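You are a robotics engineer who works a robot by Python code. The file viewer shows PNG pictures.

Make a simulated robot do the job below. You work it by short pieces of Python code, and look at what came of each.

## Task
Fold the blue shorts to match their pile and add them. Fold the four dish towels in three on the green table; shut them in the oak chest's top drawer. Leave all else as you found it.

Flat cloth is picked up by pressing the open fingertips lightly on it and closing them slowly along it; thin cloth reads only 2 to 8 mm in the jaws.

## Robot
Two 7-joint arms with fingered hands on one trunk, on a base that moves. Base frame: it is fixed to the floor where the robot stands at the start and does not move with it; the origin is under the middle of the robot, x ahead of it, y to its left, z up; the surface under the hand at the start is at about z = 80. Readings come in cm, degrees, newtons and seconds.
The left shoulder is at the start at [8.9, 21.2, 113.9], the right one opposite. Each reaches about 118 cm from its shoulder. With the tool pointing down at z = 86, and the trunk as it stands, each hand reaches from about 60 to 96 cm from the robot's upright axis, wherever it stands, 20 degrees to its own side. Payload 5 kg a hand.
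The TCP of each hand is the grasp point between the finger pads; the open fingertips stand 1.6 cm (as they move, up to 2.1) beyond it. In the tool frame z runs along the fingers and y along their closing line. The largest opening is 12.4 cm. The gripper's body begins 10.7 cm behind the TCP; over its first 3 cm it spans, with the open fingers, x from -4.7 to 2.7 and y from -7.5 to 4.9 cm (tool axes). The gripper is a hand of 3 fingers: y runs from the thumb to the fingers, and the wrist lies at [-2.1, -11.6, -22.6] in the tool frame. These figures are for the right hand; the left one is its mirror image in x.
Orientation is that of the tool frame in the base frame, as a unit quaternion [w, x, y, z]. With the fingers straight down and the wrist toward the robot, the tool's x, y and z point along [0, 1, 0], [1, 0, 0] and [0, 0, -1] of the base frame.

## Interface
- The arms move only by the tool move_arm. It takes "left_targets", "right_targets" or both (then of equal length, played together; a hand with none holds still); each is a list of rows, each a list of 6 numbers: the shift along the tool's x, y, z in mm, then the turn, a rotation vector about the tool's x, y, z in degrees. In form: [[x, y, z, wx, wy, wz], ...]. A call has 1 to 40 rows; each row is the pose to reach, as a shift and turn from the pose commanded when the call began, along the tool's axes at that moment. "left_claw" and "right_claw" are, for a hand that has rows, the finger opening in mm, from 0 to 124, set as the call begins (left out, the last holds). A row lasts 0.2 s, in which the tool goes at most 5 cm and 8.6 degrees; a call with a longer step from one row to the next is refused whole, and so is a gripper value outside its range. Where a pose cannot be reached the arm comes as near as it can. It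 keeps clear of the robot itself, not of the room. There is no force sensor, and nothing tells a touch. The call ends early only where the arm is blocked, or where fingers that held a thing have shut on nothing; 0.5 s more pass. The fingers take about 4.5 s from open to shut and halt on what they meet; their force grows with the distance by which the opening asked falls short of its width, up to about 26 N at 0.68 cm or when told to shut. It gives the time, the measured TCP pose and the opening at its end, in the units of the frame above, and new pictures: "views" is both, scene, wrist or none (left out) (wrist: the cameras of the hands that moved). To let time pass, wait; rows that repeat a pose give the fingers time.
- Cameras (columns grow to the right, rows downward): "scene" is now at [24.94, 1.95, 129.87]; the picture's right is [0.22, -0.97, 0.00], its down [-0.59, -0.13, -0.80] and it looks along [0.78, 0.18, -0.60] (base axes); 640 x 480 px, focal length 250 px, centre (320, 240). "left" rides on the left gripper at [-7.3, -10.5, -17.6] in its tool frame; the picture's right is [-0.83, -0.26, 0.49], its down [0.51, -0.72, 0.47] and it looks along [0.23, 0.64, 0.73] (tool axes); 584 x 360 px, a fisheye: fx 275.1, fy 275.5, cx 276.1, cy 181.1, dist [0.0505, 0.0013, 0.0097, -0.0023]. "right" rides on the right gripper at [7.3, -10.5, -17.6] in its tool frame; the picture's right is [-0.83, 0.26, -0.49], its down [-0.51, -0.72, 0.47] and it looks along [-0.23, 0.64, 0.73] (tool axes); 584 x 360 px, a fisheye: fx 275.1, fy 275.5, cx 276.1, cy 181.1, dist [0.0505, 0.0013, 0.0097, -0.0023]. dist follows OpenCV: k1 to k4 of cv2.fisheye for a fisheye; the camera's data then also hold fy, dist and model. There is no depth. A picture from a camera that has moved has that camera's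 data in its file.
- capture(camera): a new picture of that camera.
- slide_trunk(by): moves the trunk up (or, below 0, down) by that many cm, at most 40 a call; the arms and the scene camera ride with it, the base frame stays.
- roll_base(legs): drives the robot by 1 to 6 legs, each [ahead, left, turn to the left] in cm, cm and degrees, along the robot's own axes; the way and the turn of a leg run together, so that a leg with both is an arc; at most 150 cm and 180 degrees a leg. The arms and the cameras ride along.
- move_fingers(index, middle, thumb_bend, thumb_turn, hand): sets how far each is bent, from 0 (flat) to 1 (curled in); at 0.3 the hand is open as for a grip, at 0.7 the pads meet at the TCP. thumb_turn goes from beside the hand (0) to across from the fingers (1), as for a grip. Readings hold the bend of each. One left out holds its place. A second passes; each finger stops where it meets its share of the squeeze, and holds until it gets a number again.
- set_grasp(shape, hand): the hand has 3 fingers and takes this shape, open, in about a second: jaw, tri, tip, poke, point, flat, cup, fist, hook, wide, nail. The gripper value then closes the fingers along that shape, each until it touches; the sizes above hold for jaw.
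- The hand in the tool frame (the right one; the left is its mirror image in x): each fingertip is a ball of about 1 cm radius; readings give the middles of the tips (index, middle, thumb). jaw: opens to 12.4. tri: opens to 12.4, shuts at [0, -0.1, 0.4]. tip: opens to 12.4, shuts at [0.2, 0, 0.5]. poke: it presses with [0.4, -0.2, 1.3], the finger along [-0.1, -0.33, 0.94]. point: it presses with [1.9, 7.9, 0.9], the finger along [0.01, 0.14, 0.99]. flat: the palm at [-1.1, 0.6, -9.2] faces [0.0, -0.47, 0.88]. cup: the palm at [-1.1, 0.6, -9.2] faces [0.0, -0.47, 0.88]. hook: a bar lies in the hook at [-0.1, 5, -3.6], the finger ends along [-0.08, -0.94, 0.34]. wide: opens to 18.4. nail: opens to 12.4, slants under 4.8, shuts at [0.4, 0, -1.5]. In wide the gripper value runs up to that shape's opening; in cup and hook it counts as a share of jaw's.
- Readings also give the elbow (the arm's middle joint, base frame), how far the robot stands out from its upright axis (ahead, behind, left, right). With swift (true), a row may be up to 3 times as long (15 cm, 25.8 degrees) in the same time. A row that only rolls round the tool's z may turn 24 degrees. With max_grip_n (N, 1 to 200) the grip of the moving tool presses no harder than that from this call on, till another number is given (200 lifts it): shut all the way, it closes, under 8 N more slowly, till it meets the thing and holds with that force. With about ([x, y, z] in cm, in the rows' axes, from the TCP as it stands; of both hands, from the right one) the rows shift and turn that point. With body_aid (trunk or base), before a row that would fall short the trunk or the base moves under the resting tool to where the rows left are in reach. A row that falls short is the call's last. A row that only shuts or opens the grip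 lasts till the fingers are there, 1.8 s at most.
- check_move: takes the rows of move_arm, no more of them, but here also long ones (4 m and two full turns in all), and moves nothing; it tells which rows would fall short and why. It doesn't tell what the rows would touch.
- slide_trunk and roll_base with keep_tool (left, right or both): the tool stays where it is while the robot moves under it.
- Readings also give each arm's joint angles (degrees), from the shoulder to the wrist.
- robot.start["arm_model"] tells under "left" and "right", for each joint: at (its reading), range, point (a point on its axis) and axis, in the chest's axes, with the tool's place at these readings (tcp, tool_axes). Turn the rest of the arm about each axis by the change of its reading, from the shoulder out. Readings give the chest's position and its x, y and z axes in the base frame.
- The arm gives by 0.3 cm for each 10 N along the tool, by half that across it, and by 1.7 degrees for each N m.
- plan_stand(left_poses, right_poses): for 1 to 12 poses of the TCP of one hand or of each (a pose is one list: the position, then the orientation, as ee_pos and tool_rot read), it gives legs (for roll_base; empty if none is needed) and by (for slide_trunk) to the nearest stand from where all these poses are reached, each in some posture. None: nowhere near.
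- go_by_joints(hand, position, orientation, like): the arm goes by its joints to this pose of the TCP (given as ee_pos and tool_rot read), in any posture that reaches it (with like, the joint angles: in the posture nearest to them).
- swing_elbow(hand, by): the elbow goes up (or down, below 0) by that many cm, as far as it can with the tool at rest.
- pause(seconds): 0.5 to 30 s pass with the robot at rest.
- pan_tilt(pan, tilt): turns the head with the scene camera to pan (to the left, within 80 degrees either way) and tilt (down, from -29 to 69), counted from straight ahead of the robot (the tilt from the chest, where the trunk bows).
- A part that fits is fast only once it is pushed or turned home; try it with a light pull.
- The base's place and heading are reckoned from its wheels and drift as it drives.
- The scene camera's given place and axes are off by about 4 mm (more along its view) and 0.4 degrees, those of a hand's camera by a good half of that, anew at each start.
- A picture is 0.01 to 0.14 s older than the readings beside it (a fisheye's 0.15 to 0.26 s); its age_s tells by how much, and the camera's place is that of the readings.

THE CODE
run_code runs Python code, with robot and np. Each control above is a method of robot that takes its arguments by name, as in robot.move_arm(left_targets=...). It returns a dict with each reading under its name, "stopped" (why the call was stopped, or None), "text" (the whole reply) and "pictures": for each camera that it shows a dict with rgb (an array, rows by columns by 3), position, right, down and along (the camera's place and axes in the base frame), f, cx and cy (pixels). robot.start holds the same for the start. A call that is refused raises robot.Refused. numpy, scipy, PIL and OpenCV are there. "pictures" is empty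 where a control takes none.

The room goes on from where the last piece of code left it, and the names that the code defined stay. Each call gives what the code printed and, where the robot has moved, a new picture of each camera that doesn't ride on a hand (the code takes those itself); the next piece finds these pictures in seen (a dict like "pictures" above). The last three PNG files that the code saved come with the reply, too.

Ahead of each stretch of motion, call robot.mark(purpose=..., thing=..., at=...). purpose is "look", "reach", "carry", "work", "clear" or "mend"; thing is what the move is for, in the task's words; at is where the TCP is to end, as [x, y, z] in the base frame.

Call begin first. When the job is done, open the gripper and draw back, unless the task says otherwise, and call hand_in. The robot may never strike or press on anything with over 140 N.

Request:
begin()

```text
The code runs in /workdir/runs/start0.
time: 0.0
left_ee_pos: [63.51, 41.9, 92.8]
left_tool_rot: [-0.001, 0.71, 0.705, -0.002]
left_grip_width: 12.36
left_shape: jaw
left_bend: [0.3, 0.3, 0.3, 0.97]
left_fingertips: [[-0.89, 7.16, 0.38], [1.56, 7.1, 0.53], [0.01, -7.18, 0.15]]
left_joint angles: [51.0, 53.7, 5.9, 125.2, 52.9, -96.6, 24.4]
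left_elbow: [20.71, 59.89, 88.19]
right_ee_pos: [72.9, -20.63, 99.71]
right_tool_rot: [0.001, 0.706, 0.708, 0.001]
right_grip_width: 12.38
right_shape: jaw
right_bend: [0.3, 0.3, 0.3, 0.97]
right_fingertips: [[0.92, 7.14, 0.41], [-1.58, 7.21, 0.5], [0.03, -7.2, 0.24]]
right_joint angles: [99.7, 50.3, -49.1, 118.9, -125.7, 95.8, -127.1]
right_elbow: [39.69, -56.31, 102.9]
trunk travel left (down, up): [-33.1, 23.3]
robot x, y, heading: [-0.19, 0.23, 0.0]
stands out: [83.0, 29.0, 70.0, 66.0]
chest position: [7.24, 0.01, 115.05]
chest axes: [[0.8339, 0.0, -0.5519], [0.0, 1.0, 0.0], [0.5519, 0.0, 0.8339]]
head pan, tilt: [12.8, 37.2]
at 0 s; pictures: scene
```

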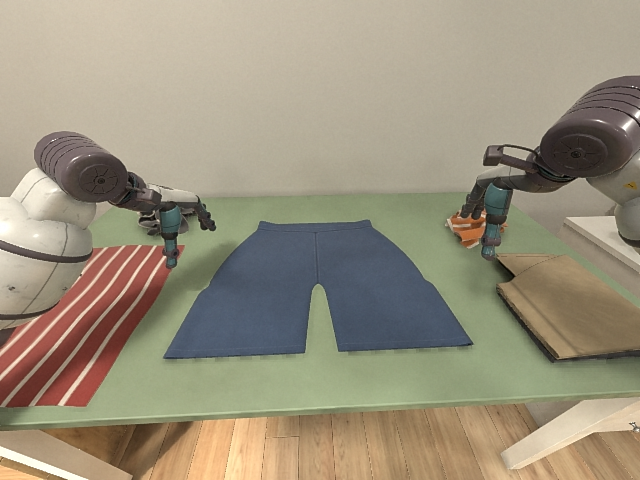

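```python
import numpy as np, cv2, json
from PIL import Image
print(robot.start.keys())
for k,v in robot.start.items():
    if k not in ('pictures','text'): print(k, v)
print({k:(vv if k!='rgb' else vv.shape) for k,vv in robot.start['pictures']['scene'].items()})
print([m for m in dir(robot) if not m.startswith('_')])
def save(pic,name,scale=2):
    im=Image.fromarray(np.asarray(pic['rgb']).astype(np.uint8))
    if scale!=1: im=im.resize((int(im.width*scale),int(im.height*scale)),Image.LANCZOS)
    im.save(name)
save(robot.start['pictures']['scene'],'s0.png')
r=robot.capture(camera='left'); save(r['pictures']['left'],'l0.png')
print(r['text'])
print({k:(vv if k!='rgb' else vv.shape) for k,vv in r['pictures']['left'].items()})
r=robot.capture(camera='right'); save(r['pictures']['right'],'r0.png')
```

```text
dict_keys(['stopped', 'text', 'time', 'left_ee_pos', 'left_tool_rot', 'left_grip_width', 'left_shape', 'left_bend', 'left_fingertips', 'left_joint angles', 'left_elbow', 'right_ee_pos', 'right_tool_rot', 'right_grip_width', 'right_shape', 'right_bend', 'right_fingertips', 'right_joint angles', 'right_elbow', 'trunk travel left (down, up)', 'robot x, y, heading', 'stands out', 'chest position', 'chest axes', 'head pan, tilt', 'pictures', 'arm_model'])
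stopped None
time 0.0
left_ee_pos [63.51, 41.9, 92.8]
left_tool_rot [-0.001, 0.71, 0.705, -0.002]
left_grip_width 12.36
left_shape jaw
left_bend [0.3, 0.3, 0.3, 0.97]
left_fingertips [[-0.89, 7.16, 0.38], [1.56, 7.1, 0.53], [0.01, -7.18, 0.15]]
left_joint angles [51.0, 53.7, 5.9, 125.2, 52.9, -96.6, 24.4]
left_elbow [20.71, 59.89, 88.19]
right_ee_pos [72.9, -20.63, 99.71]
right_tool_rot [0.001, 0.706, 0.708, 0.001]
right_grip_width 12.38
right_shape jaw
right_bend [0.3, 0.3, 0.3, 0.97]
right_fingertips [[0.92, 7.14, 0.41], [-1.58, 7.21, 0.5], [0.03, -7.2, 0.24]]
right_joint angles [99.7, 50.3, -49.1, 118.9, -125.7, 95.8, -127.1]
right_elbow [39.69, -56.31, 102.9]
trunk travel left (down, up) [-33.1, 23.3]
robot x, y, heading [-0.19, 0.23, 0.0]
stands out [83.0, 29.0, 70.0, 66.0]
chest position [7.24, 0.01, 115.05]
chest axes [[0.8339, 0.0, -0.5519], [0.0, 1.0, 0.0], [0.5519, 0.0, 0.8339]]
head pan, tilt [12.8, 37.2]
arm_model {'left': {'at': [50.98, 53.65, 5.89, 125.18, 52.93, -96.59, 24.42], 'range': [[-66.0, 170.0], [-23.0, 147.0], [-147.0, 147.0], [2.0, 144.0], [-164.0, 164.0], [-115.0, 115.0], [-172.0, 172.0]], 'point': [[2.0, 12.79, 0.0], [2.0, 21.17, 0.0], [8.61, 32.73, -5.36], [26.05, 59.92, -14.89], [31.3, 56.56, -1.71], [37.13, 44.12, 24.99], [42.31, 44.09, 23.14]], 'axis': [[0.0, -1.0, 0.0], [0.6296, 0.0, 0.7769], [-0.4604, -0.8054, 0.3732], [0.6871, -0.5895, -0.4247], [-0.1942, 0.4143, -0.8892], [-0.1444, -0.9086, -0.3918], [-0.9416, 0.0045, 0.3368]], 'slides': [False, False, False, False, False, False, False], 'tcp': [59.19, 41.89, 12.5], 'tool_axes': [[0.0057, 1.0, 0.0027], [0.8356, -0.0063, 0.5493], [0.5493, -0.0009, -0.8356]]}, 'right': {'at': [99.65, 50.34, -49.14, 118.87, -125.66, 95.81, -127.05], 'range': [[-66.0, 170.0], [-23.0, 147.0], [-147.0, 147.0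], [2.0, 144.0], [-164.0, 164.0], [-115.0, 115.0], [-172.0, 172.0]], 'point': [[2.0, -12.8, 0.0], [2.0, -21.17, 0.0], [11.03, -32.22, 1.54], [33.77, -56.27, 7.79], [38.01, -46.62, 17.87], [41.09, -22.77, 35.84], [46.28, -22.76, 34.01]], 'axis': [[0.0, -1.0, 0.0], [0.1677, 0.0, -0.9858], [0.6292, -0.7698, 0.107], [-0.6233, -0.4176, 0.6612], [0.1027, 0.7945, 0.5986], [-0.2664, 0.6017, -0.7529], [0.943, 0.0012, -0.3327]], 'slides': [False, False, False, False, False, False, False], 'tcp': [63.2, -20.61, 23.45], 'tool_axes': [[-0.0015, 1.0, -0.0005], [0.8332, 0.0016, 0.5529], [0.5529, 0.0004, -0.8332]]}}
{'position': array([ 24.94,   1.95, 129.87]), 'right': array([ 0.2223, -0.975 ,  0.    ]), 'down': array([-0.5889, -0.1343, -0.797 ]), 'along': array([ 0.777 ,  0.1772, -0.604 ]), 'f': 249.6, 'cx': 320.0, 'cy': 240.0, 'age_s': 0.04, 'rgb': (480, 640, 3)}
['Refused', 'start']
taken
{'position': array([ 53.01,  34.64, 110.39]), 'right': array([-0.2678, -0.8295, -0.4901]), 'down': array([-0.7204,  0.5102, -0.4698]), 'along': array([ 0.6397,  0.2273, -0.7342]), 'f': 275.1, 'cx': 276.1, 'cy': 181.1, 'fy': 275.5, 'dist': array([ 0.0505,  0.0013,  0.0097, -0.0023]), 'model': 'fisheye', 'age_s': 0.171, 'rgb': (360, 584, 3)}
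at 0 s; pictures: s0.png, l0.png, r0.png
```

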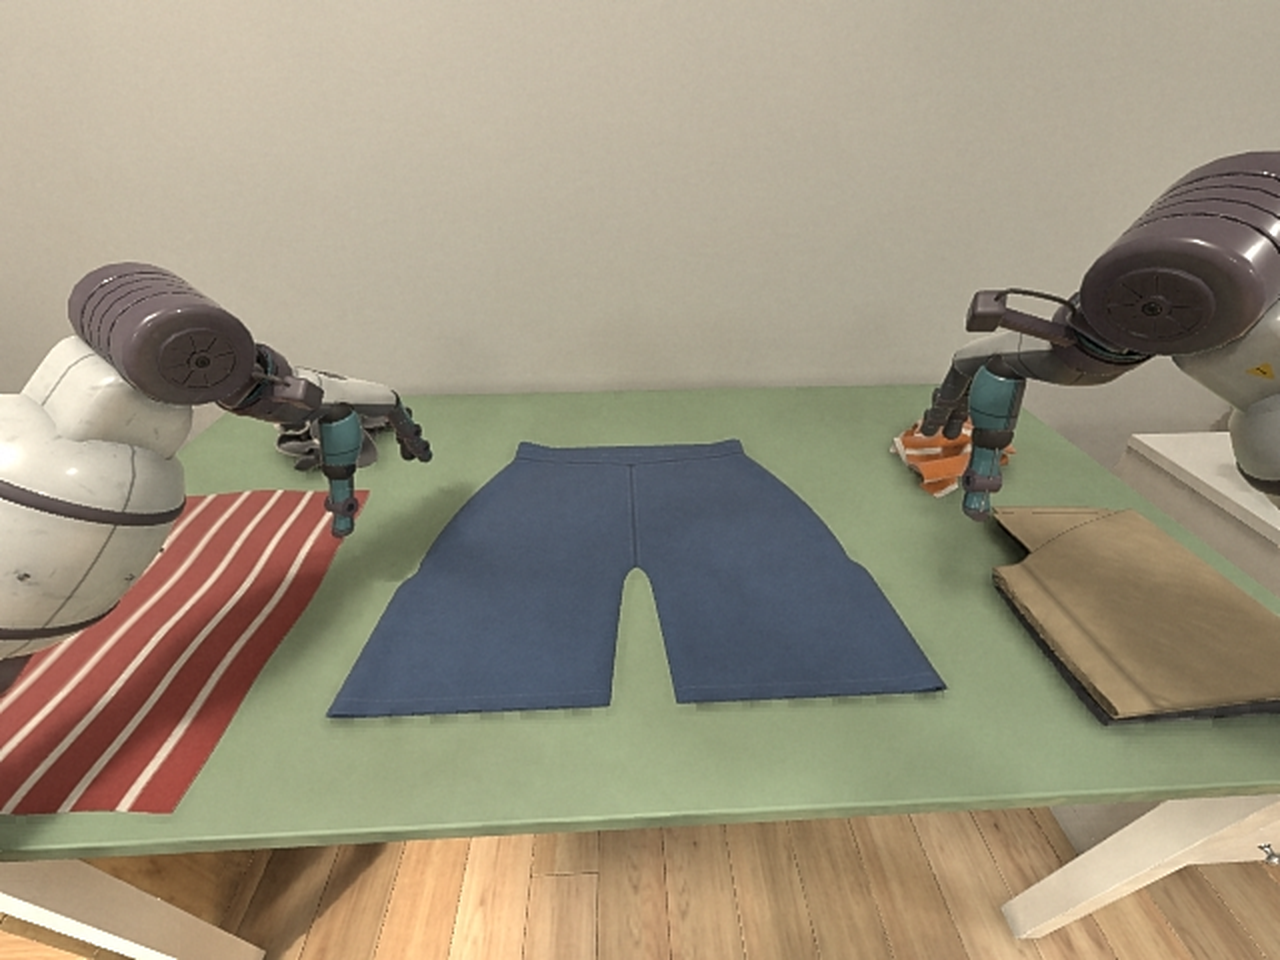

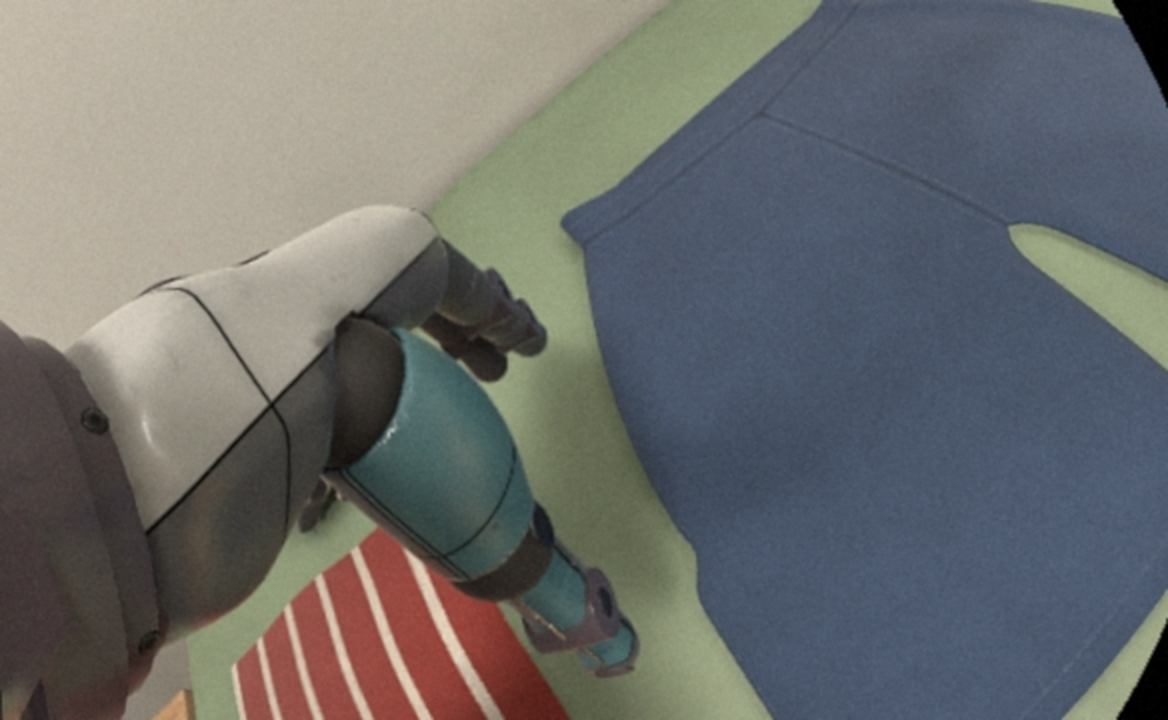

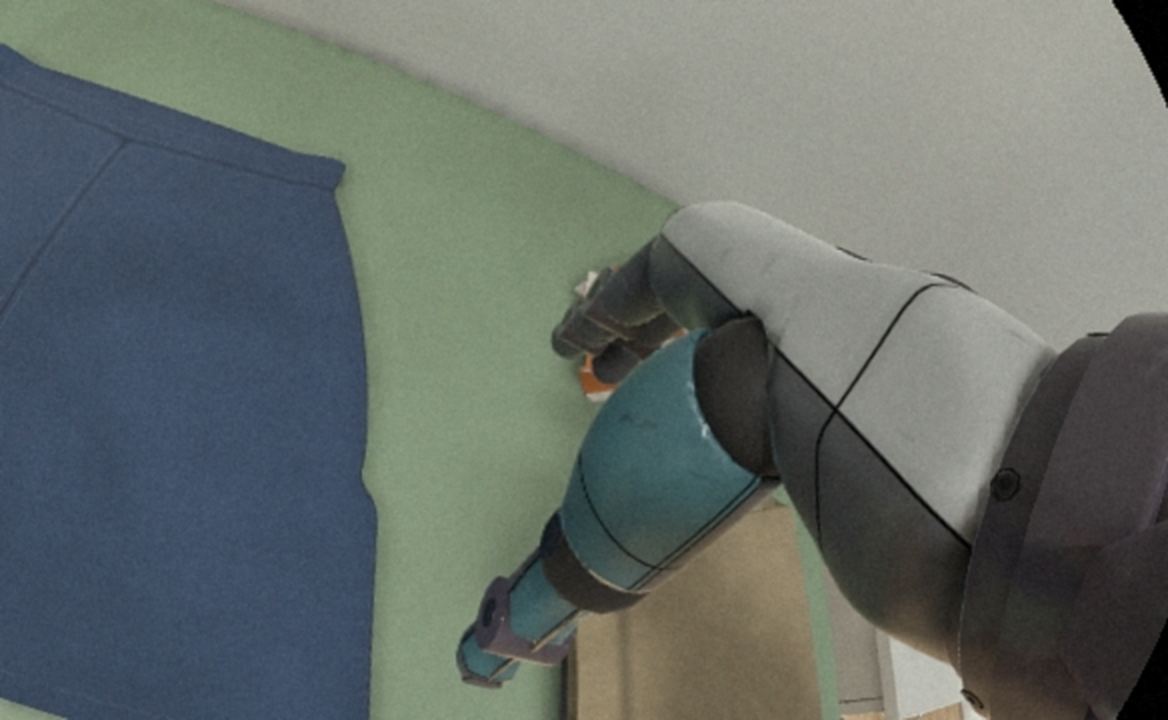

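```python
P={}
P['s0']=robot.start['pictures']['scene']
robot.mark(purpose='look',thing='oak chest and dish towels',at=[63.5,41.9,92.8])
r=robot.pan_tilt(pan=65,tilt=35); P['sL']=r['pictures']['scene']; save(P['sL'],'sL.png')
r=robot.pan_tilt(pan=-45,tilt=40); P['sR']=r['pictures']['scene']; save(P['sR'],'sR.png')
print(r['text'])
```

```text
time: 3.9
left_ee_pos: [63.51, 41.9, 92.8]
left_tool_rot: [-0.001, 0.71, 0.705, -0.002]
left_grip_width: 12.36
left_shape: jaw
left_bend: [0.3, 0.3, 0.3, 0.97]
left_fingertips: [[-0.89, 7.16, 0.38], [1.56, 7.1, 0.53], [0.01, -7.18, 0.15]]
left_joint angles: [51.0, 53.7, 5.9, 125.2, 52.9, -96.6, 24.4]
left_elbow: [20.71, 59.89, 88.19]
right_ee_pos: [72.9, -20.63, 99.71]
right_tool_rot: [0.001, 0.706, 0.708, 0.001]
right_grip_width: 12.38
right_shape: jaw
right_bend: [0.3, 0.3, 0.3, 0.97]
right_fingertips: [[0.92, 7.14, 0.41], [-1.58, 7.21, 0.5], [0.03, -7.2, 0.24]]
right_joint angles: [99.7, 50.3, -49.1, 118.9, -125.7, 95.8, -127.1]
right_elbow: [39.69, -56.31, 102.9]
trunk travel left (down, up): [-33.1, 23.3]
robot x, y, heading: [-0.19, 0.23, 0.0]
stands out: [83.0, 29.0, 70.0, 66.0]
chest position: [7.24, 0.01, 115.05]
chest axes: [[0.8339, 0.0, -0.5519], [0.0, 1.0, 0.0], [0.5519, 0.0, 0.8339]]
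head pan, tilt: [-44.9, 40.0]
at 4 s; pictures: scene, sL.png, sR.png
```

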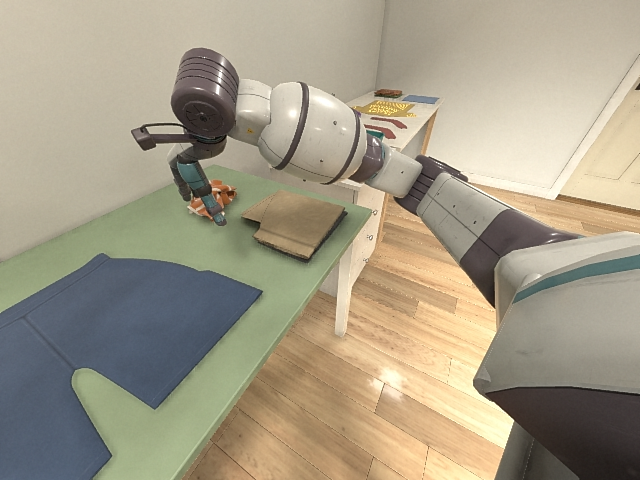

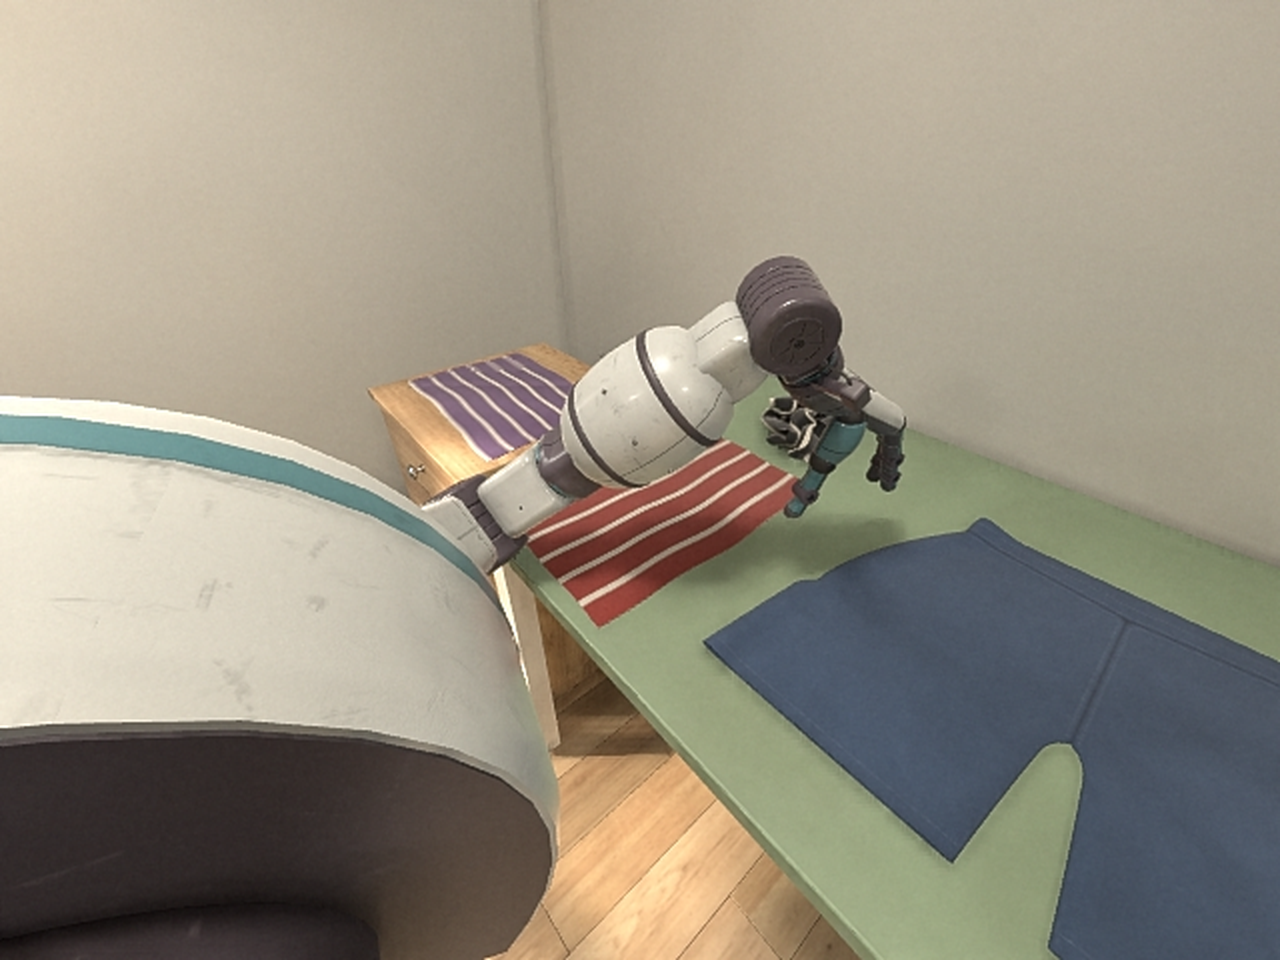

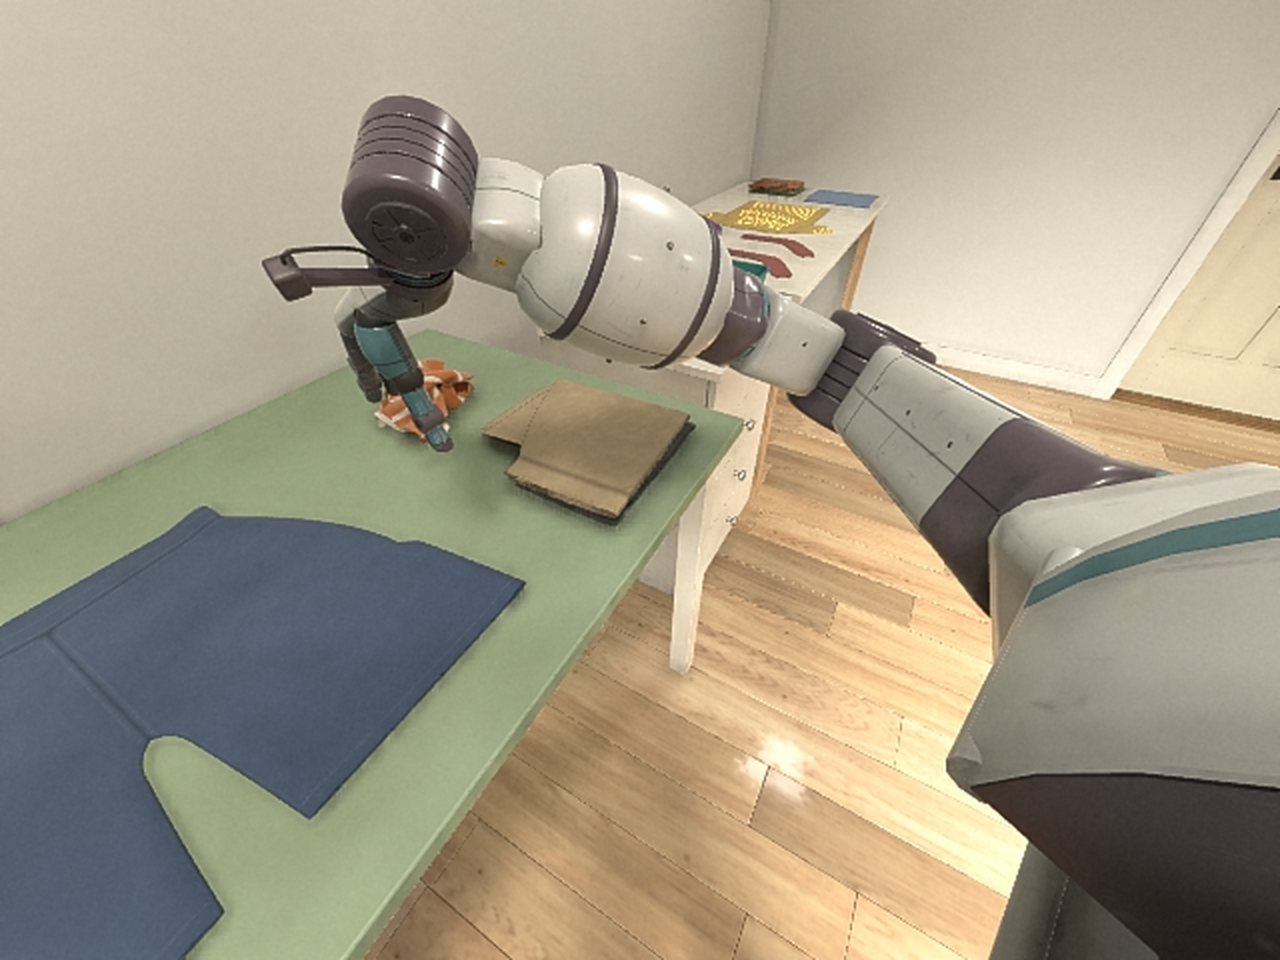

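```python
from scipy.spatial.transform import Rotation as Rot
def proj(pic,X):
    X=np.asarray(X,float)
    d=X-np.asarray(pic['position'])
    x=d@np.asarray(pic['right']); y=d@np.asarray(pic['down']); z=d@np.asarray(pic['along'])
    if pic.get('model')=='fisheye':
        r=np.sqrt(x*x+y*y)+1e-9; th=np.arctan2(r,z); k=pic['dist']
        td=th*(1+k[0]*th**2+k[1]*th**4+k[2]*th**6+k[3]*th**8)
        u=pic['f']*td*x/r+pic['cx']; v=pic['fy']*td*y/r+pic['cy']
        bad=th>1.35
    else:
        u=pic['f']*x/np.maximum(z,1e-6)+pic['cx']; v=pic['f']*y/np.maximum(z,1e-6)+pic['cy']; bad=z<=0
    u=np.where(bad,-1e4,u); v=np.where(bad,-1e4,v)
    return np.stack([u,v],-1)
def ray(pic,u,v):
    if pic.get('model')=='fisheye':
        a=(u-pic['cx'])/pic['f']; b=(v-pic['cy'])/pic['fy']; td=np.hypot(a,b); k=pic['dist']; th=td
        for _ in range(20):
            fth=th*(1+k[0]*th**2+k[1]*th**4+k[2]*th**6+k[3]*th**8)-td
            df=1+3*k[0]*th**2+5*k[1]*th**4+7*k[2]*th**6+9*k[3]*th**8
            th-=fth/df
        s=np.sin(th)/max(td,1e-9); c=np.array([a*s,b*s,np.cos(th)])
    else:
        c=np.array([(u-pic['cx'])/pic['f'],(v-pic['cy'])/pic['f'],1.0])
    d=c[0]*np.asarray(pic['right'])+c[1]*np.asarray(pic['down'])+c[2]*np.asarray(pic['along'])
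    return d/np.linalg.norm(d)
def bp(pic,u,v,z=80):
    d=ray(pic,u,v); p=np.asarray(pic['position']); return p+d*(z-p[2])/d[2]
def tri(obs):
    A=np.zeros((3,3)); b=np.zeros(3)
    for pic,u,v in obs:
        d=ray(pic,u,v); M=np.eye(3)-np.outer(d,d); A+=M; b+=M@np.asarray(pic['position'])
    X=np.linalg.solve(A,b)
    return X,[np.round(proj(pic,X)-[u,v],1).tolist() for pic,u,v in obs]
def ortho(pic,x0,x1,y0,y1,z=80,s=8,grid=10,name=None,pts=None):
    # image: up = +x, left = +y
    H=int((x1-x0)*s); W=int((y1-y0)*s)
    xs=x1-(np.arange(H)+.5)/s; ys=y1-(np.arange(W)+.5)/s
    X=np.stack(np.broadcast_arrays(xs[:,None],ys[None,:],np.full((1,1),float(z))),-1)
    uv=proj(pic,X).astype(np.float32)
    im=cv2.remap(np.asarray(pic['rgb']).astype(np.uint8),uv[...,0]-0.5,uv[...,1]-0.5,cv2.INTER_CUBIC)
    if grid:
        ov=im.copy()
        for x in np.arange(np.ceil(x0/grid)*grid,x1+1e-6,grid):
            r_=int((x1-x)*s); cv2.line(ov,(0,r_),(W,r_),(255,255,255),1)
        for y in np.arange(np.ceil(y0/grid)*grid,y1+1e-6,grid):
            c_=int((y1-y)*s); cv2.line(ov,(c_,0),(c_,H),(255,255,255),1)
        im=cv2.addWeighted(ov,0.3,im,0.7,0)
        for x in np.arange(np.ceil(x0/grid)*grid,x1+1e-6,grid):
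            cv2.putText(im,'%g'%x,(2,int((x1-x)*s)-2),cv2.FONT_HERSHEY_SIMPLEX,0.45,(255,255,0),1,cv2.LINE_AA)
        for y in np.arange(np.ceil(y0/grid)*grid,y1+1e-6,grid):
            cv2.putText(im,'%g'%y,(int((y1-y)*s)+2,H-4),cv2.FONT_HERSHEY_SIMPLEX,0.45,(255,255,0),1,cv2.LINE_AA)
    if pts is not None:
        for p in pts: cv2.circle(im,(int((y1-p[1])*s),int((x1-p[0])*s)),4,(255,0,255),1)
    if name: Image.fromarray(im).save(name)
    return im
def crop(pic,u0,v0,u1,v1,name,scale=4):
    im=Image.fromarray(np.asarray(pic['rgb']).astype(np.uint8)[v0:v1,u0:u1])
    im.resize((im.width*scale,im.height*scale),Image.BICUBIC).save(name)
ortho(P['s0'],20,140,-85,115,s=7,name='o0.png')
ortho(P['sR'],20,140,-100,40,s=7,name='o1.png')
ortho(P['sL'],0,140,0,170,s=7,name='o2.png');
```

```text
at 4 s; pictures: o0.png, o1.png, o2.png
```

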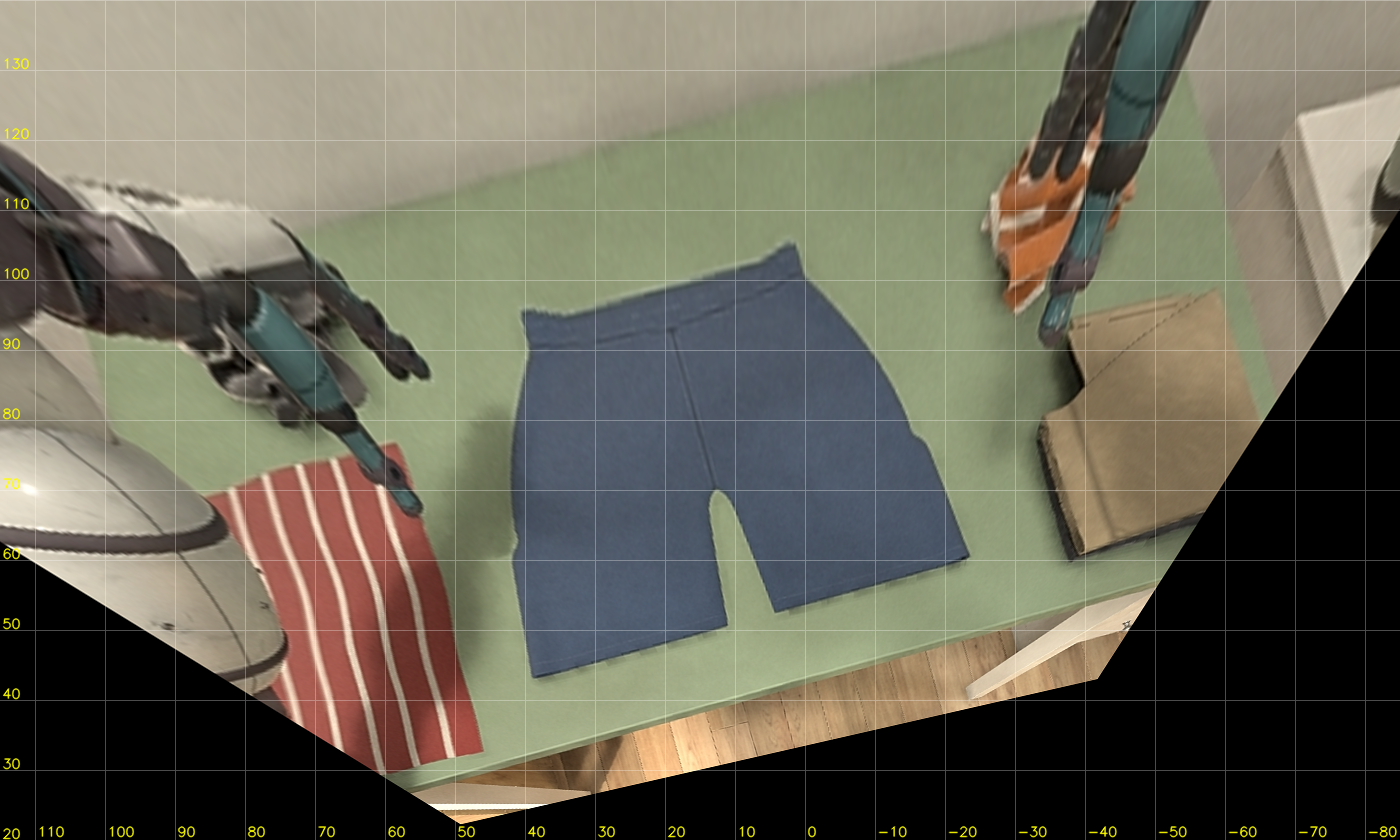

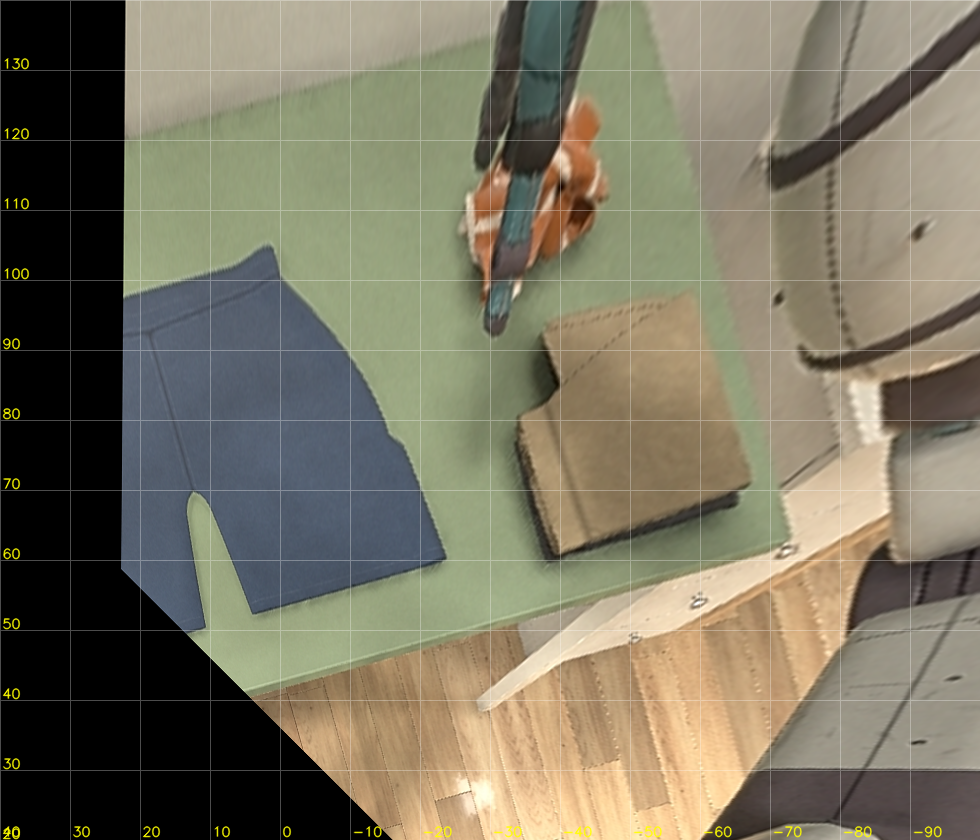

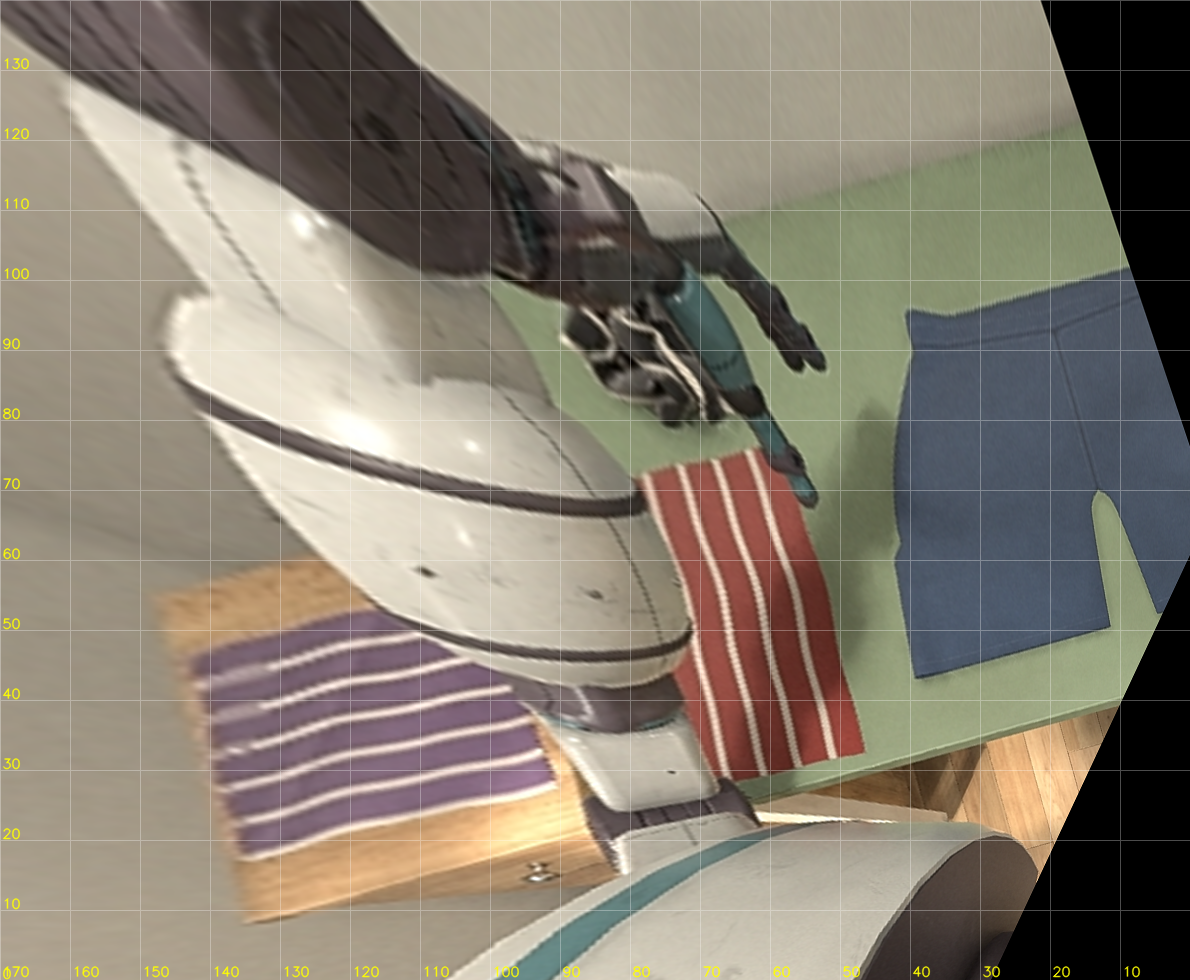

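```python
P['l0']=robot.capture(camera='left')['pictures']['left']
P['r0']=robot.capture(camera='right')['pictures']['right']
def avg(cam,n=6):
    ps=[robot.capture(camera=cam)['pictures'][cam] for _ in range(n)]
    p=dict(ps[-1]); p['rgb']=np.clip(np.mean([q['rgb'].astype(float) for q in ps],0)+.5,0,255).astype(np.uint8); return p
P['sR']=avg('scene')
crop(P['sR'],170,160,380,280,'c0.png',6)
crop(P['s0'],440,200,640,380,'c1.png',6)
crop(P['sR'],330,70,470,160,'c2.png',8)
# triangulate
print(tri([(P['s0'],316,232.3),(P['l0'],381,56.5),(P['r0'],62.5,70.5)]))
print(tri([(P['s0'],318,283.5),(P['l0'],505,112.5)]))
print(tri([(P['s0'],369.5,219.5),(P['r0'],173,81.5)]))
print(tri([(P['s0'],260.5,220.5),(P['l0'],280.5,110)]))
```

```text
(array([90.59215085, 18.49230967, 81.01433356]), [[-0.6, 1.9], [-0.4, -2.4], [0.6, -1.4]])
(array([68.93699704, 12.65870254, 80.85740732]), [[-0.5, 1.0], [-0.5, -2.3]])
(array([101.27271091,   1.29711591,  82.22791114]), [[0.5, 0.9], [-0.1, -1.9]])
(array([90.95213915, 38.21484415, 82.68980619]), [[-0.4, 1.7], [-1.7, -3.1]])
at 4 s; pictures: c0.png, c1.png, c2.png
```

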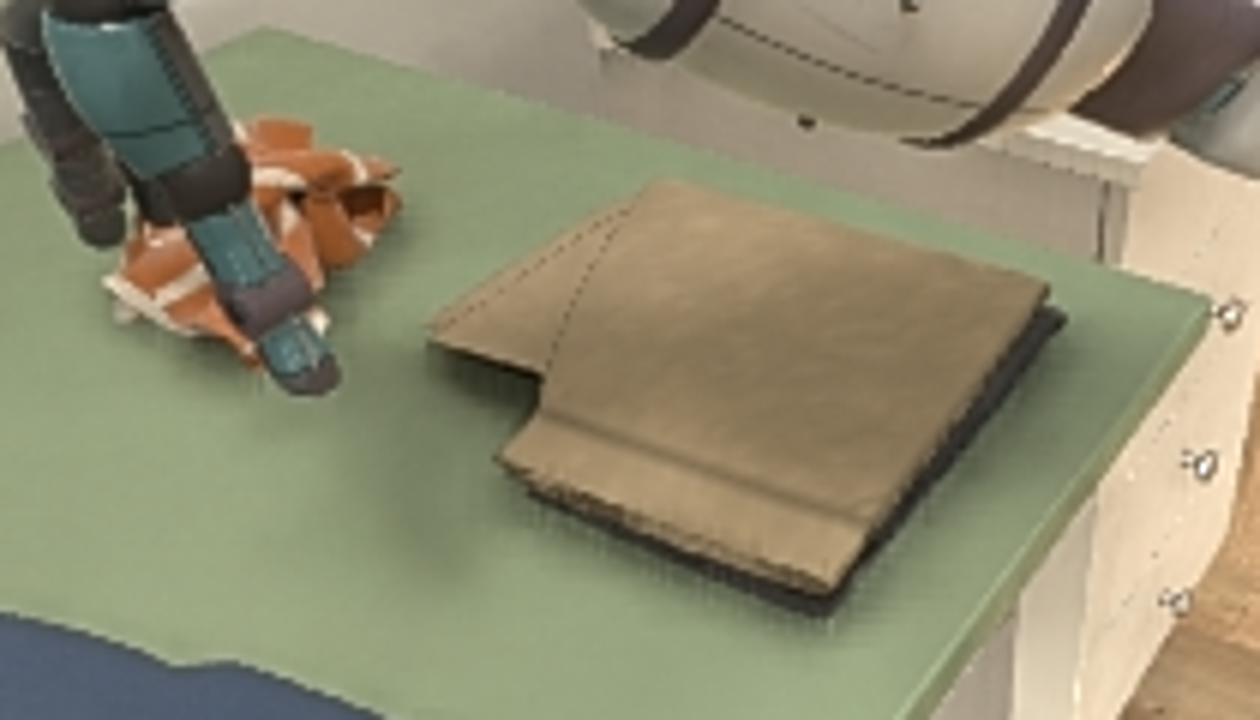

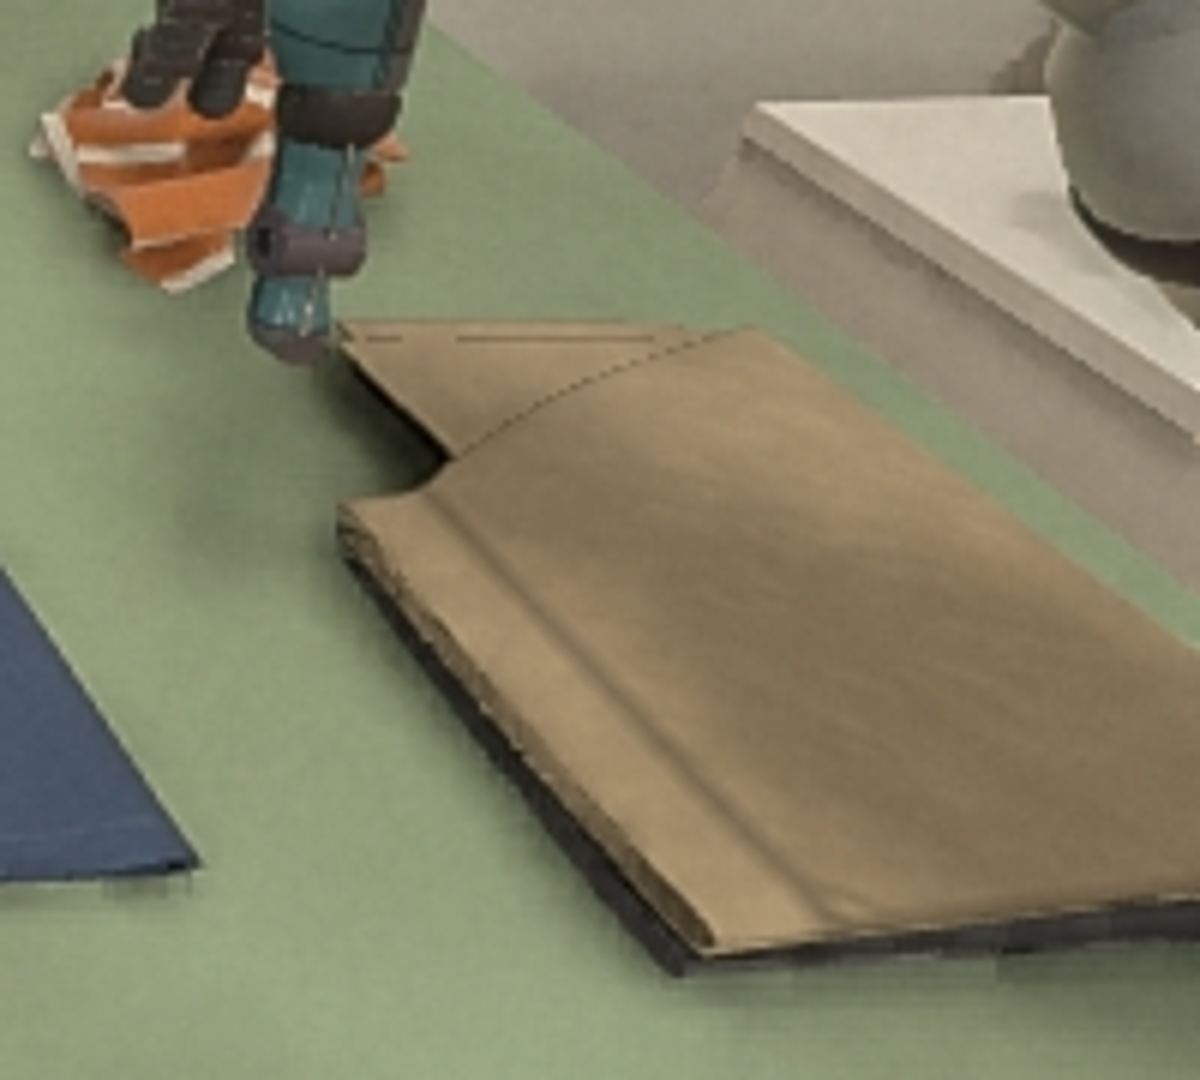

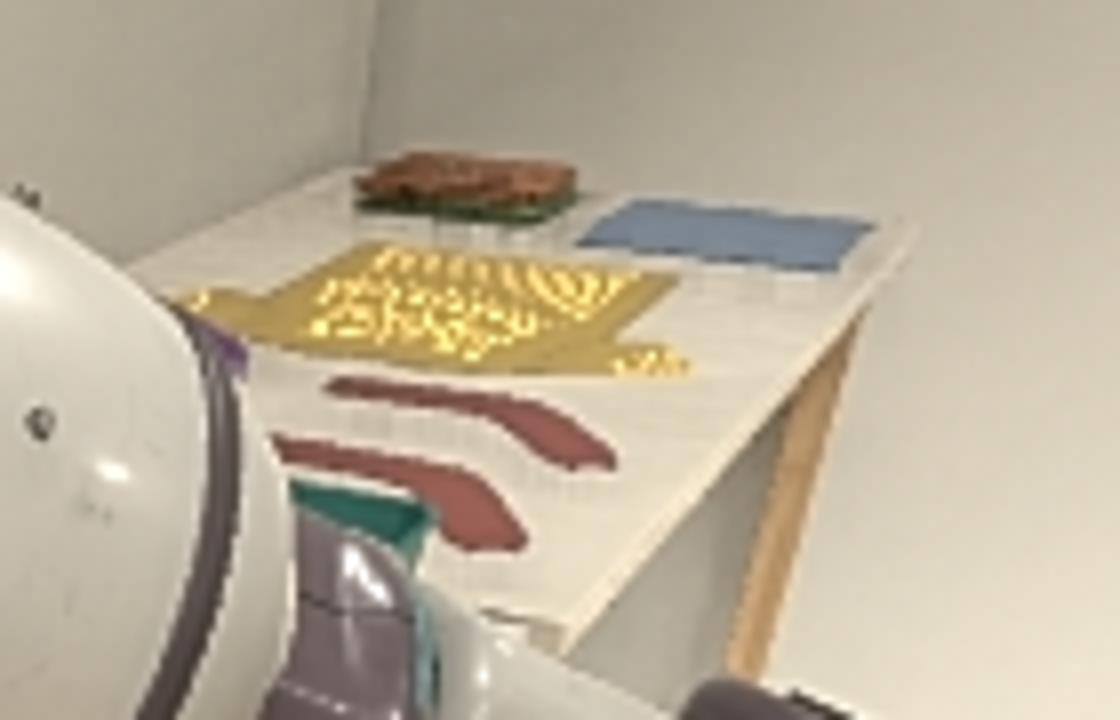

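```python
from scipy.optimize import least_squares
AM=robot.start['arm_model']
def q2R(q): return Rot.from_quat([q[1],q[2],q[3],q[0]]).as_matrix()
def R2q(R): 
    q=Rot.from_matrix(R).as_quat(); return [float(q[3]),float(q[0]),float(q[1]),float(q[2])]
def rod(a,t):
    K=np.array([[0,-a[2],a[1]],[a[2],0,-a[0]],[-a[1],a[0],0]]); return np.eye(3)+np.sin(t)*K+(1-np.cos(t))*K@K
_M={h:dict(at=np.array(AM[h]['at']),pt=np.array(AM[h]['point']),ax=np.array(AM[h]['axis'])/np.linalg.norm(AM[h]['axis'],axis=1)[:,None],tcp=np.array(AM[h]['tcp']),R=Rot.from_matrix(np.array(AM[h]['tool_axes']).T).as_matrix(),rng=np.array(AM[h]['range'])) for h in('left','right')}
def fk(h,q,chest):
    m=_M[h]; R=chest[1].copy(); t=chest[0].copy(); pts=[];axs=[]
    d=np.radians(np.asarray(q)-m['at'])
    for i in range(7):
        pts.append(R@m['pt'][i]+t); axs.append(R@m['ax'][i])
        Ri=rod(m['ax'][i],d[i]); ti=m['pt'][i]-Ri@m['pt'][i]
        t=R@ti+t; R=R@Ri
    return R@m['tcp']+t,R@m['R'],np.array(pts),np.array(axs)
def chest_of(r): return (np.array(r['chest position'],float),np.array(r['chest axes'],float).T)
def ik(h,p,R,chest,q0,margin=4,it=60):
    m=_M[h]; lo=m['rng'][:,0]+margin; hi=m['rng'][:,1]-margin; q=np.clip(np.array(q0,float),lo,hi); mid=(lo+hi)/2; half=(hi-lo)/2
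    for k in range(it):
        pp,RR,pts,axs=fk(h,q,chest)
        e=np.r_[p-pp,20*Rot.from_matrix(R@RR.T).as_rotvec()]
        if np.linalg.norm(e)<0.02: break
        J=np.vstack([np.cross(axs,pp-pts).T,20*axs.T])
        en=np.linalg.norm(e); 
        if en>8: e=e*8/en
        free=np.ones(7)
        for _ in range(3):
            Jf=J*free; dq=np.degrees(Jf.T@np.linalg.solve(Jf@Jf.T+1.0*np.eye(6),e))
            hit=((q>=hi-1e-6)&(dq>0))|((q<=lo+1e-6)&(dq<0))
            if not hit.any(): break
            free[hit]=0
        q=np.clip(q+dq,lo,hi)
    pp,RR,pts,axs=fk(h,q,chest)
    return q,float(np.linalg.norm(np.r_[p-pp,20*Rot.from_matrix(R@RR.T).as_rotvec()])),pts
def Rz(d): return Rot.from_euler('z',d,degrees=True).as_matrix()
RD=np.array([[0,1,0],[1,0,0],[0,0,-1.]]).T
def down(yaw,pitch=0,roll=0):
    # yaw: heading of tool y (thumb->fingers); pitch>0: fingers tip forward (z toward +y); roll about tool y
    return Rz(yaw)@RD@Rot.from_euler('x',-pitch,degrees=True).as_matrix()@Rot.from_euler('y',roll,degrees=True).as_matrix()
S=robot.start
ch=chest_of(S)
for h in('left','right'): print(fk(h,S[h+'_joint angles'],ch)[0],fk(h,S[h+'_joint angles'],ch)[2][3])
print(down(0,30))
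import time
t=time.time()
for yaw in (-90,-45,0,45,90,135):
    print('right hand yaw',yaw)
    for x in range(110,25,-10):
        s=''
        for y in range(50,-71,-10):
            q,e,pts=ik('right',np.array([x,y,81.]),down(yaw),ch,S['right_joint angles'])
            s+=' #' if e<0.1 else ' .'
        print('%4d'%x,s)
print(time.time()-t)
```

```text
[63.49615841 41.94001009 92.8561399 ] [20.74388564 59.95484163 88.29308875]
[ 72.90209006 -20.55600435  99.82600617] [ 39.73174827 -56.23826193 102.9276537 ]
[[ 0.         0.8660254  0.5      ]
 [ 1.         0.         0.       ]
 [ 0.         0.5       -0.8660254]]
right hand yaw -90
 110  . . . . . . . . . . . . .
 100  . . . . . . # # # # # . .
  90  . . . . # # # # # # # # #
  80  . . . # # # # # # # # # #
  70  . . . # # # # # # # # # #
  60  . . . # # # # # # # # # #
  50  . . . # # # # # # # # # #
  40  . . . # # # # . . . . # #
  30  . . . # # # . . . . . . #
right hand yaw -45
 110  . . . . . . . # # . . . .
 100  . . . . # # # # # # # # #
  90  . . . # # # # # # # # # #
  80  . . # # # # # # # # # # #
  70  . . # # # # # # # # # # #
  60  . . # # # # # # # # # # #
  50  . . # # # # . . . . # # #
  40  . . . # # . . . . . . # #
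  30  . . . . # . . . . . . . #
right hand yaw 0
 110  . . . . . # # # # . . . .
 100  . . . # # # # # # # . . .
  90  . . # # # # # # # # # . .
  80  . # # # # # # # # # # # .
  70  . # # # # # # # # # # # .
  60  . # # # # # # # # # # # .
  50  . # # # # . . . . . # # .
  40  . . # # . . . . . . . # #
  30  . . . # . . . . . . . # #
right hand yaw 45
 110  . . . . . . . . . . . . .
 100  . . . . . . . . . . . . .
  90  . . # # # . . . . . . . .
  80  . # # # # # # . . . . . .
  70  # # # # # # # # . . . . #
  60  # # # # # # # # . . # # #
  50  # # # # # . . . # # # # #
  40  . # # # . . . . . # # # #
  30  . # # . . . . . . . # # #
right hand yaw 90
 110  . . . . . . . . . . . . .
 100  . . . . . . . . . . . . .
  90  . . . . . . . . . . . . .
  80  . . . . . . . . . . . . .
  70  . . . . . . . . . . . . #
  60  . . . . . . . . . . # # #
  50  . # # # # . . . . # # # #
  40  # # # # # . . . . # # # #
  30  . # # # . . . . . # . . .
right hand yaw 135
 110  . . . . . . . . . . . . .
 100  . . . . . . . . . . . . .
  90  . . . . . . . . . . . . .
  80  . . . . . . . . . . . . .
  70  . . . . . . . . . . . . .
  60  . . . . . . . . . . # # .
  50  . . # . . . . . . . . . .
  40  . . # # . . . . . . . . .
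  30  . . # # # . . . . . . . .
6.674201488494873
at 4 s; pictures: none, as the robot has not moved
```

```python
rng=np.random.default_rng(0)
def flip(q):
    q=np.array(q,float).copy(); q[4]=(q[4]+360)%360-180; q[5]=-q[5]; q[6]=(q[6]+360)%360-180; return q
def ik_multi(h,p,R,chest,branch,n=6,elbow_min=92):
    m=_M[h]; best=None
    q0=np.array(S[h+'_joint angles'])
    if np.sign(q0[5])!=branch: q0=flip(q0)
    for k in range(n):
        qq=q0+(rng.normal(size=7)*[35,25,35,20,35,15,40] if k else 0)
        q,e,pts=ik(h,p,R,chest,qq,it=40)
        if e<0.1 and np.sign(q[5])==branch:
            if best is None or pts[3][2]>best[2][3][2]: best=(q,e,pts)
            if pts[3][2]>elbow_min: break
    return best
t=time.time()
for yaw in (-45,0,45,90):
    print('right hand yaw',yaw,' branch + | branch -')
    for x in range(110,25,-10):
        s=''
        for br in (1,-1):
            for y in range(50,-71,-10):
                b=ik_multi('right',np.array([x,y,81.]),down(yaw),ch,br,n=4)
                s+=' .' if b is None else (' #' if b[2][3][2]>92 else ' l')
            s+='   |'
        print('%4d'%x,s)
print(time.time()-t)
```

```text
right hand yaw -45  branch + | branch -
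 110  . . . . . . . # # . . . .   | . . . . . . . # # . . . .   |
 100  . . . . # # # # # # # # #   | . . . . # # # # # # # # #   |
  90  . . . # # # # # # # # # #   | . . . # # # # # # # # # #   |
  80  . . # # # # # # # # # # #   | . . # # # # # # # # # # #   |
  70  . . # # # # # # # # # # #   | . . # # # # # # # # # # #   |
  60  . . # # # # # # # # # # #   | . . # # # # # # # # # # #   |
  50  . . # # # # . . . . # # #   | . . # # # # . . . . # # #   |
  40  . . . # # . . . . . . # #   | . . . . . . . . . . . # #   |
  30  . . . . # . . . . . . . #   | . . . . . . . . . . . . #   |
right hand yaw 0  branch + | branch -
 110  . . . . . # # # # . . . .   | . . . . . # # # # . . . .   |
 100  . . . # # # # # # # . . .   | . . . # # # # # # # # # .   |
  90  . . # # # # # # # # # . .   | . . # # # # # # # # # # #   |
  80  . # # # # # # # # # # # .   | . # # # # # # # # # # # #   |
  70  . # # # # # # # # # # # .   | . # # # # # # # # # # # #   |
  60  . # # # # # # # # # # # .   | . # # # # # # # # # # # #   |
  50  . # # # # . . . . . # # .   | . # # # # . . . . . # # #   |
  40  . . # # . . . . . . . # .   | . . # # . . . . . . . # #   |
  30  . . . # . . . . . . . . .   | . . . # . . . . . . . # #   |
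right hand yaw 45  branch + | branch -
 110  . . . . . . . . . . . . .   | . . . . . . . . . . . . .   |
 100  . . . . . . . . . . . . .   | . . . # # # # # # # . . .   |
  90  . . # # # l . . . . . . .   | . . # # # # # # # # # # .   |
  80  . # # # # # # . . . . . .   | . # # # # # # # # # # # #   |
  70  # # # # # # # # . . . . .   | # # # # # # # # # # # # #   |
  60  # # # l # # # # . . . . .   | # # # # # # # # # # # # #   |
  50  # # # # l . . . # . . . .   | # # # # # . . . # # # # #   |
  40  . # # # . . . . . . . . .   | . # # # . . . . . # # # #   |
  30  . # # . . . . . . . . . .   | . # # . . . . . . . # # #   |
right hand yaw 90  branch + | branch -
 110  . . . . . . . . . . . . .   | . . . . . . . . . . . . .   |
 100  . . . . . . . . . . . . .   | . . . . . . . . . . . . .   |
  90  . . . . . l . . . # . . .   | . . . # # # # # # # . . .   |
  80  . . . . . . . . . . . . .   | . # # # # # # # # # # # .   |
  70  . . # . . # . . . . . # .   | . # # # # # # # # # # # #   |
  60  . . . . . . . # . . . . .   | # # # # # # # # # # # # #   |
  50  . # # # # . . . . . . . .   | # # # l l # # # # # # # #   |
  40  # # # # # . . . . . . # .   | # # # # # . . . # # # # #   |
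  30  . l l l . . . . . . . . #   | . # l # . . . . . # # # #   |
17.438265800476074
at 4 s; pictures: none, as the robot has not moved
```

```python
robot.mark(purpose='look',thing='blue shorts',at=[63.5,41.9,92.8])
r=robot.pan_tilt(pan=0,tilt=66); P['sD']=avg('scene'); save(P['sD'],'sD.png')
print({k:v for k,v in P['sD'].items() if k!='rgb'})
TH=15.3
RT=Rz(TH); OT=np.zeros(3)   # table frame -> base: p_b = RT@p_t+OT
def toT(p): return RT.T@(np.asarray(p,float)-OT)
def toB(p): return RT@np.asarray(p,float)+OT
def picT(pic):
    q=dict(pic); q['position']=toT(pic['position'])
    for k in('right','down','along'): q[k]=RT.T@np.asarray(pic[k])
    return q
ortho(picT(P['sD']),20,130,-90,80,s=8,name='o0.png');
```

```text
{'position': array([ 22.37,  -0.  , 126.07]), 'right': array([-7.e-04, -1.e+00,  0.e+00]), 'down': array([-9.132e-01,  7.000e-04, -4.075e-01]), 'along': array([ 4.075e-01, -3.000e-04, -9.132e-01]), 'f': 249.6, 'cx': 320.0, 'cy': 240.0, 'age_s': 0.042}
at 5 s; pictures: scene, sD.png, o0.png
```

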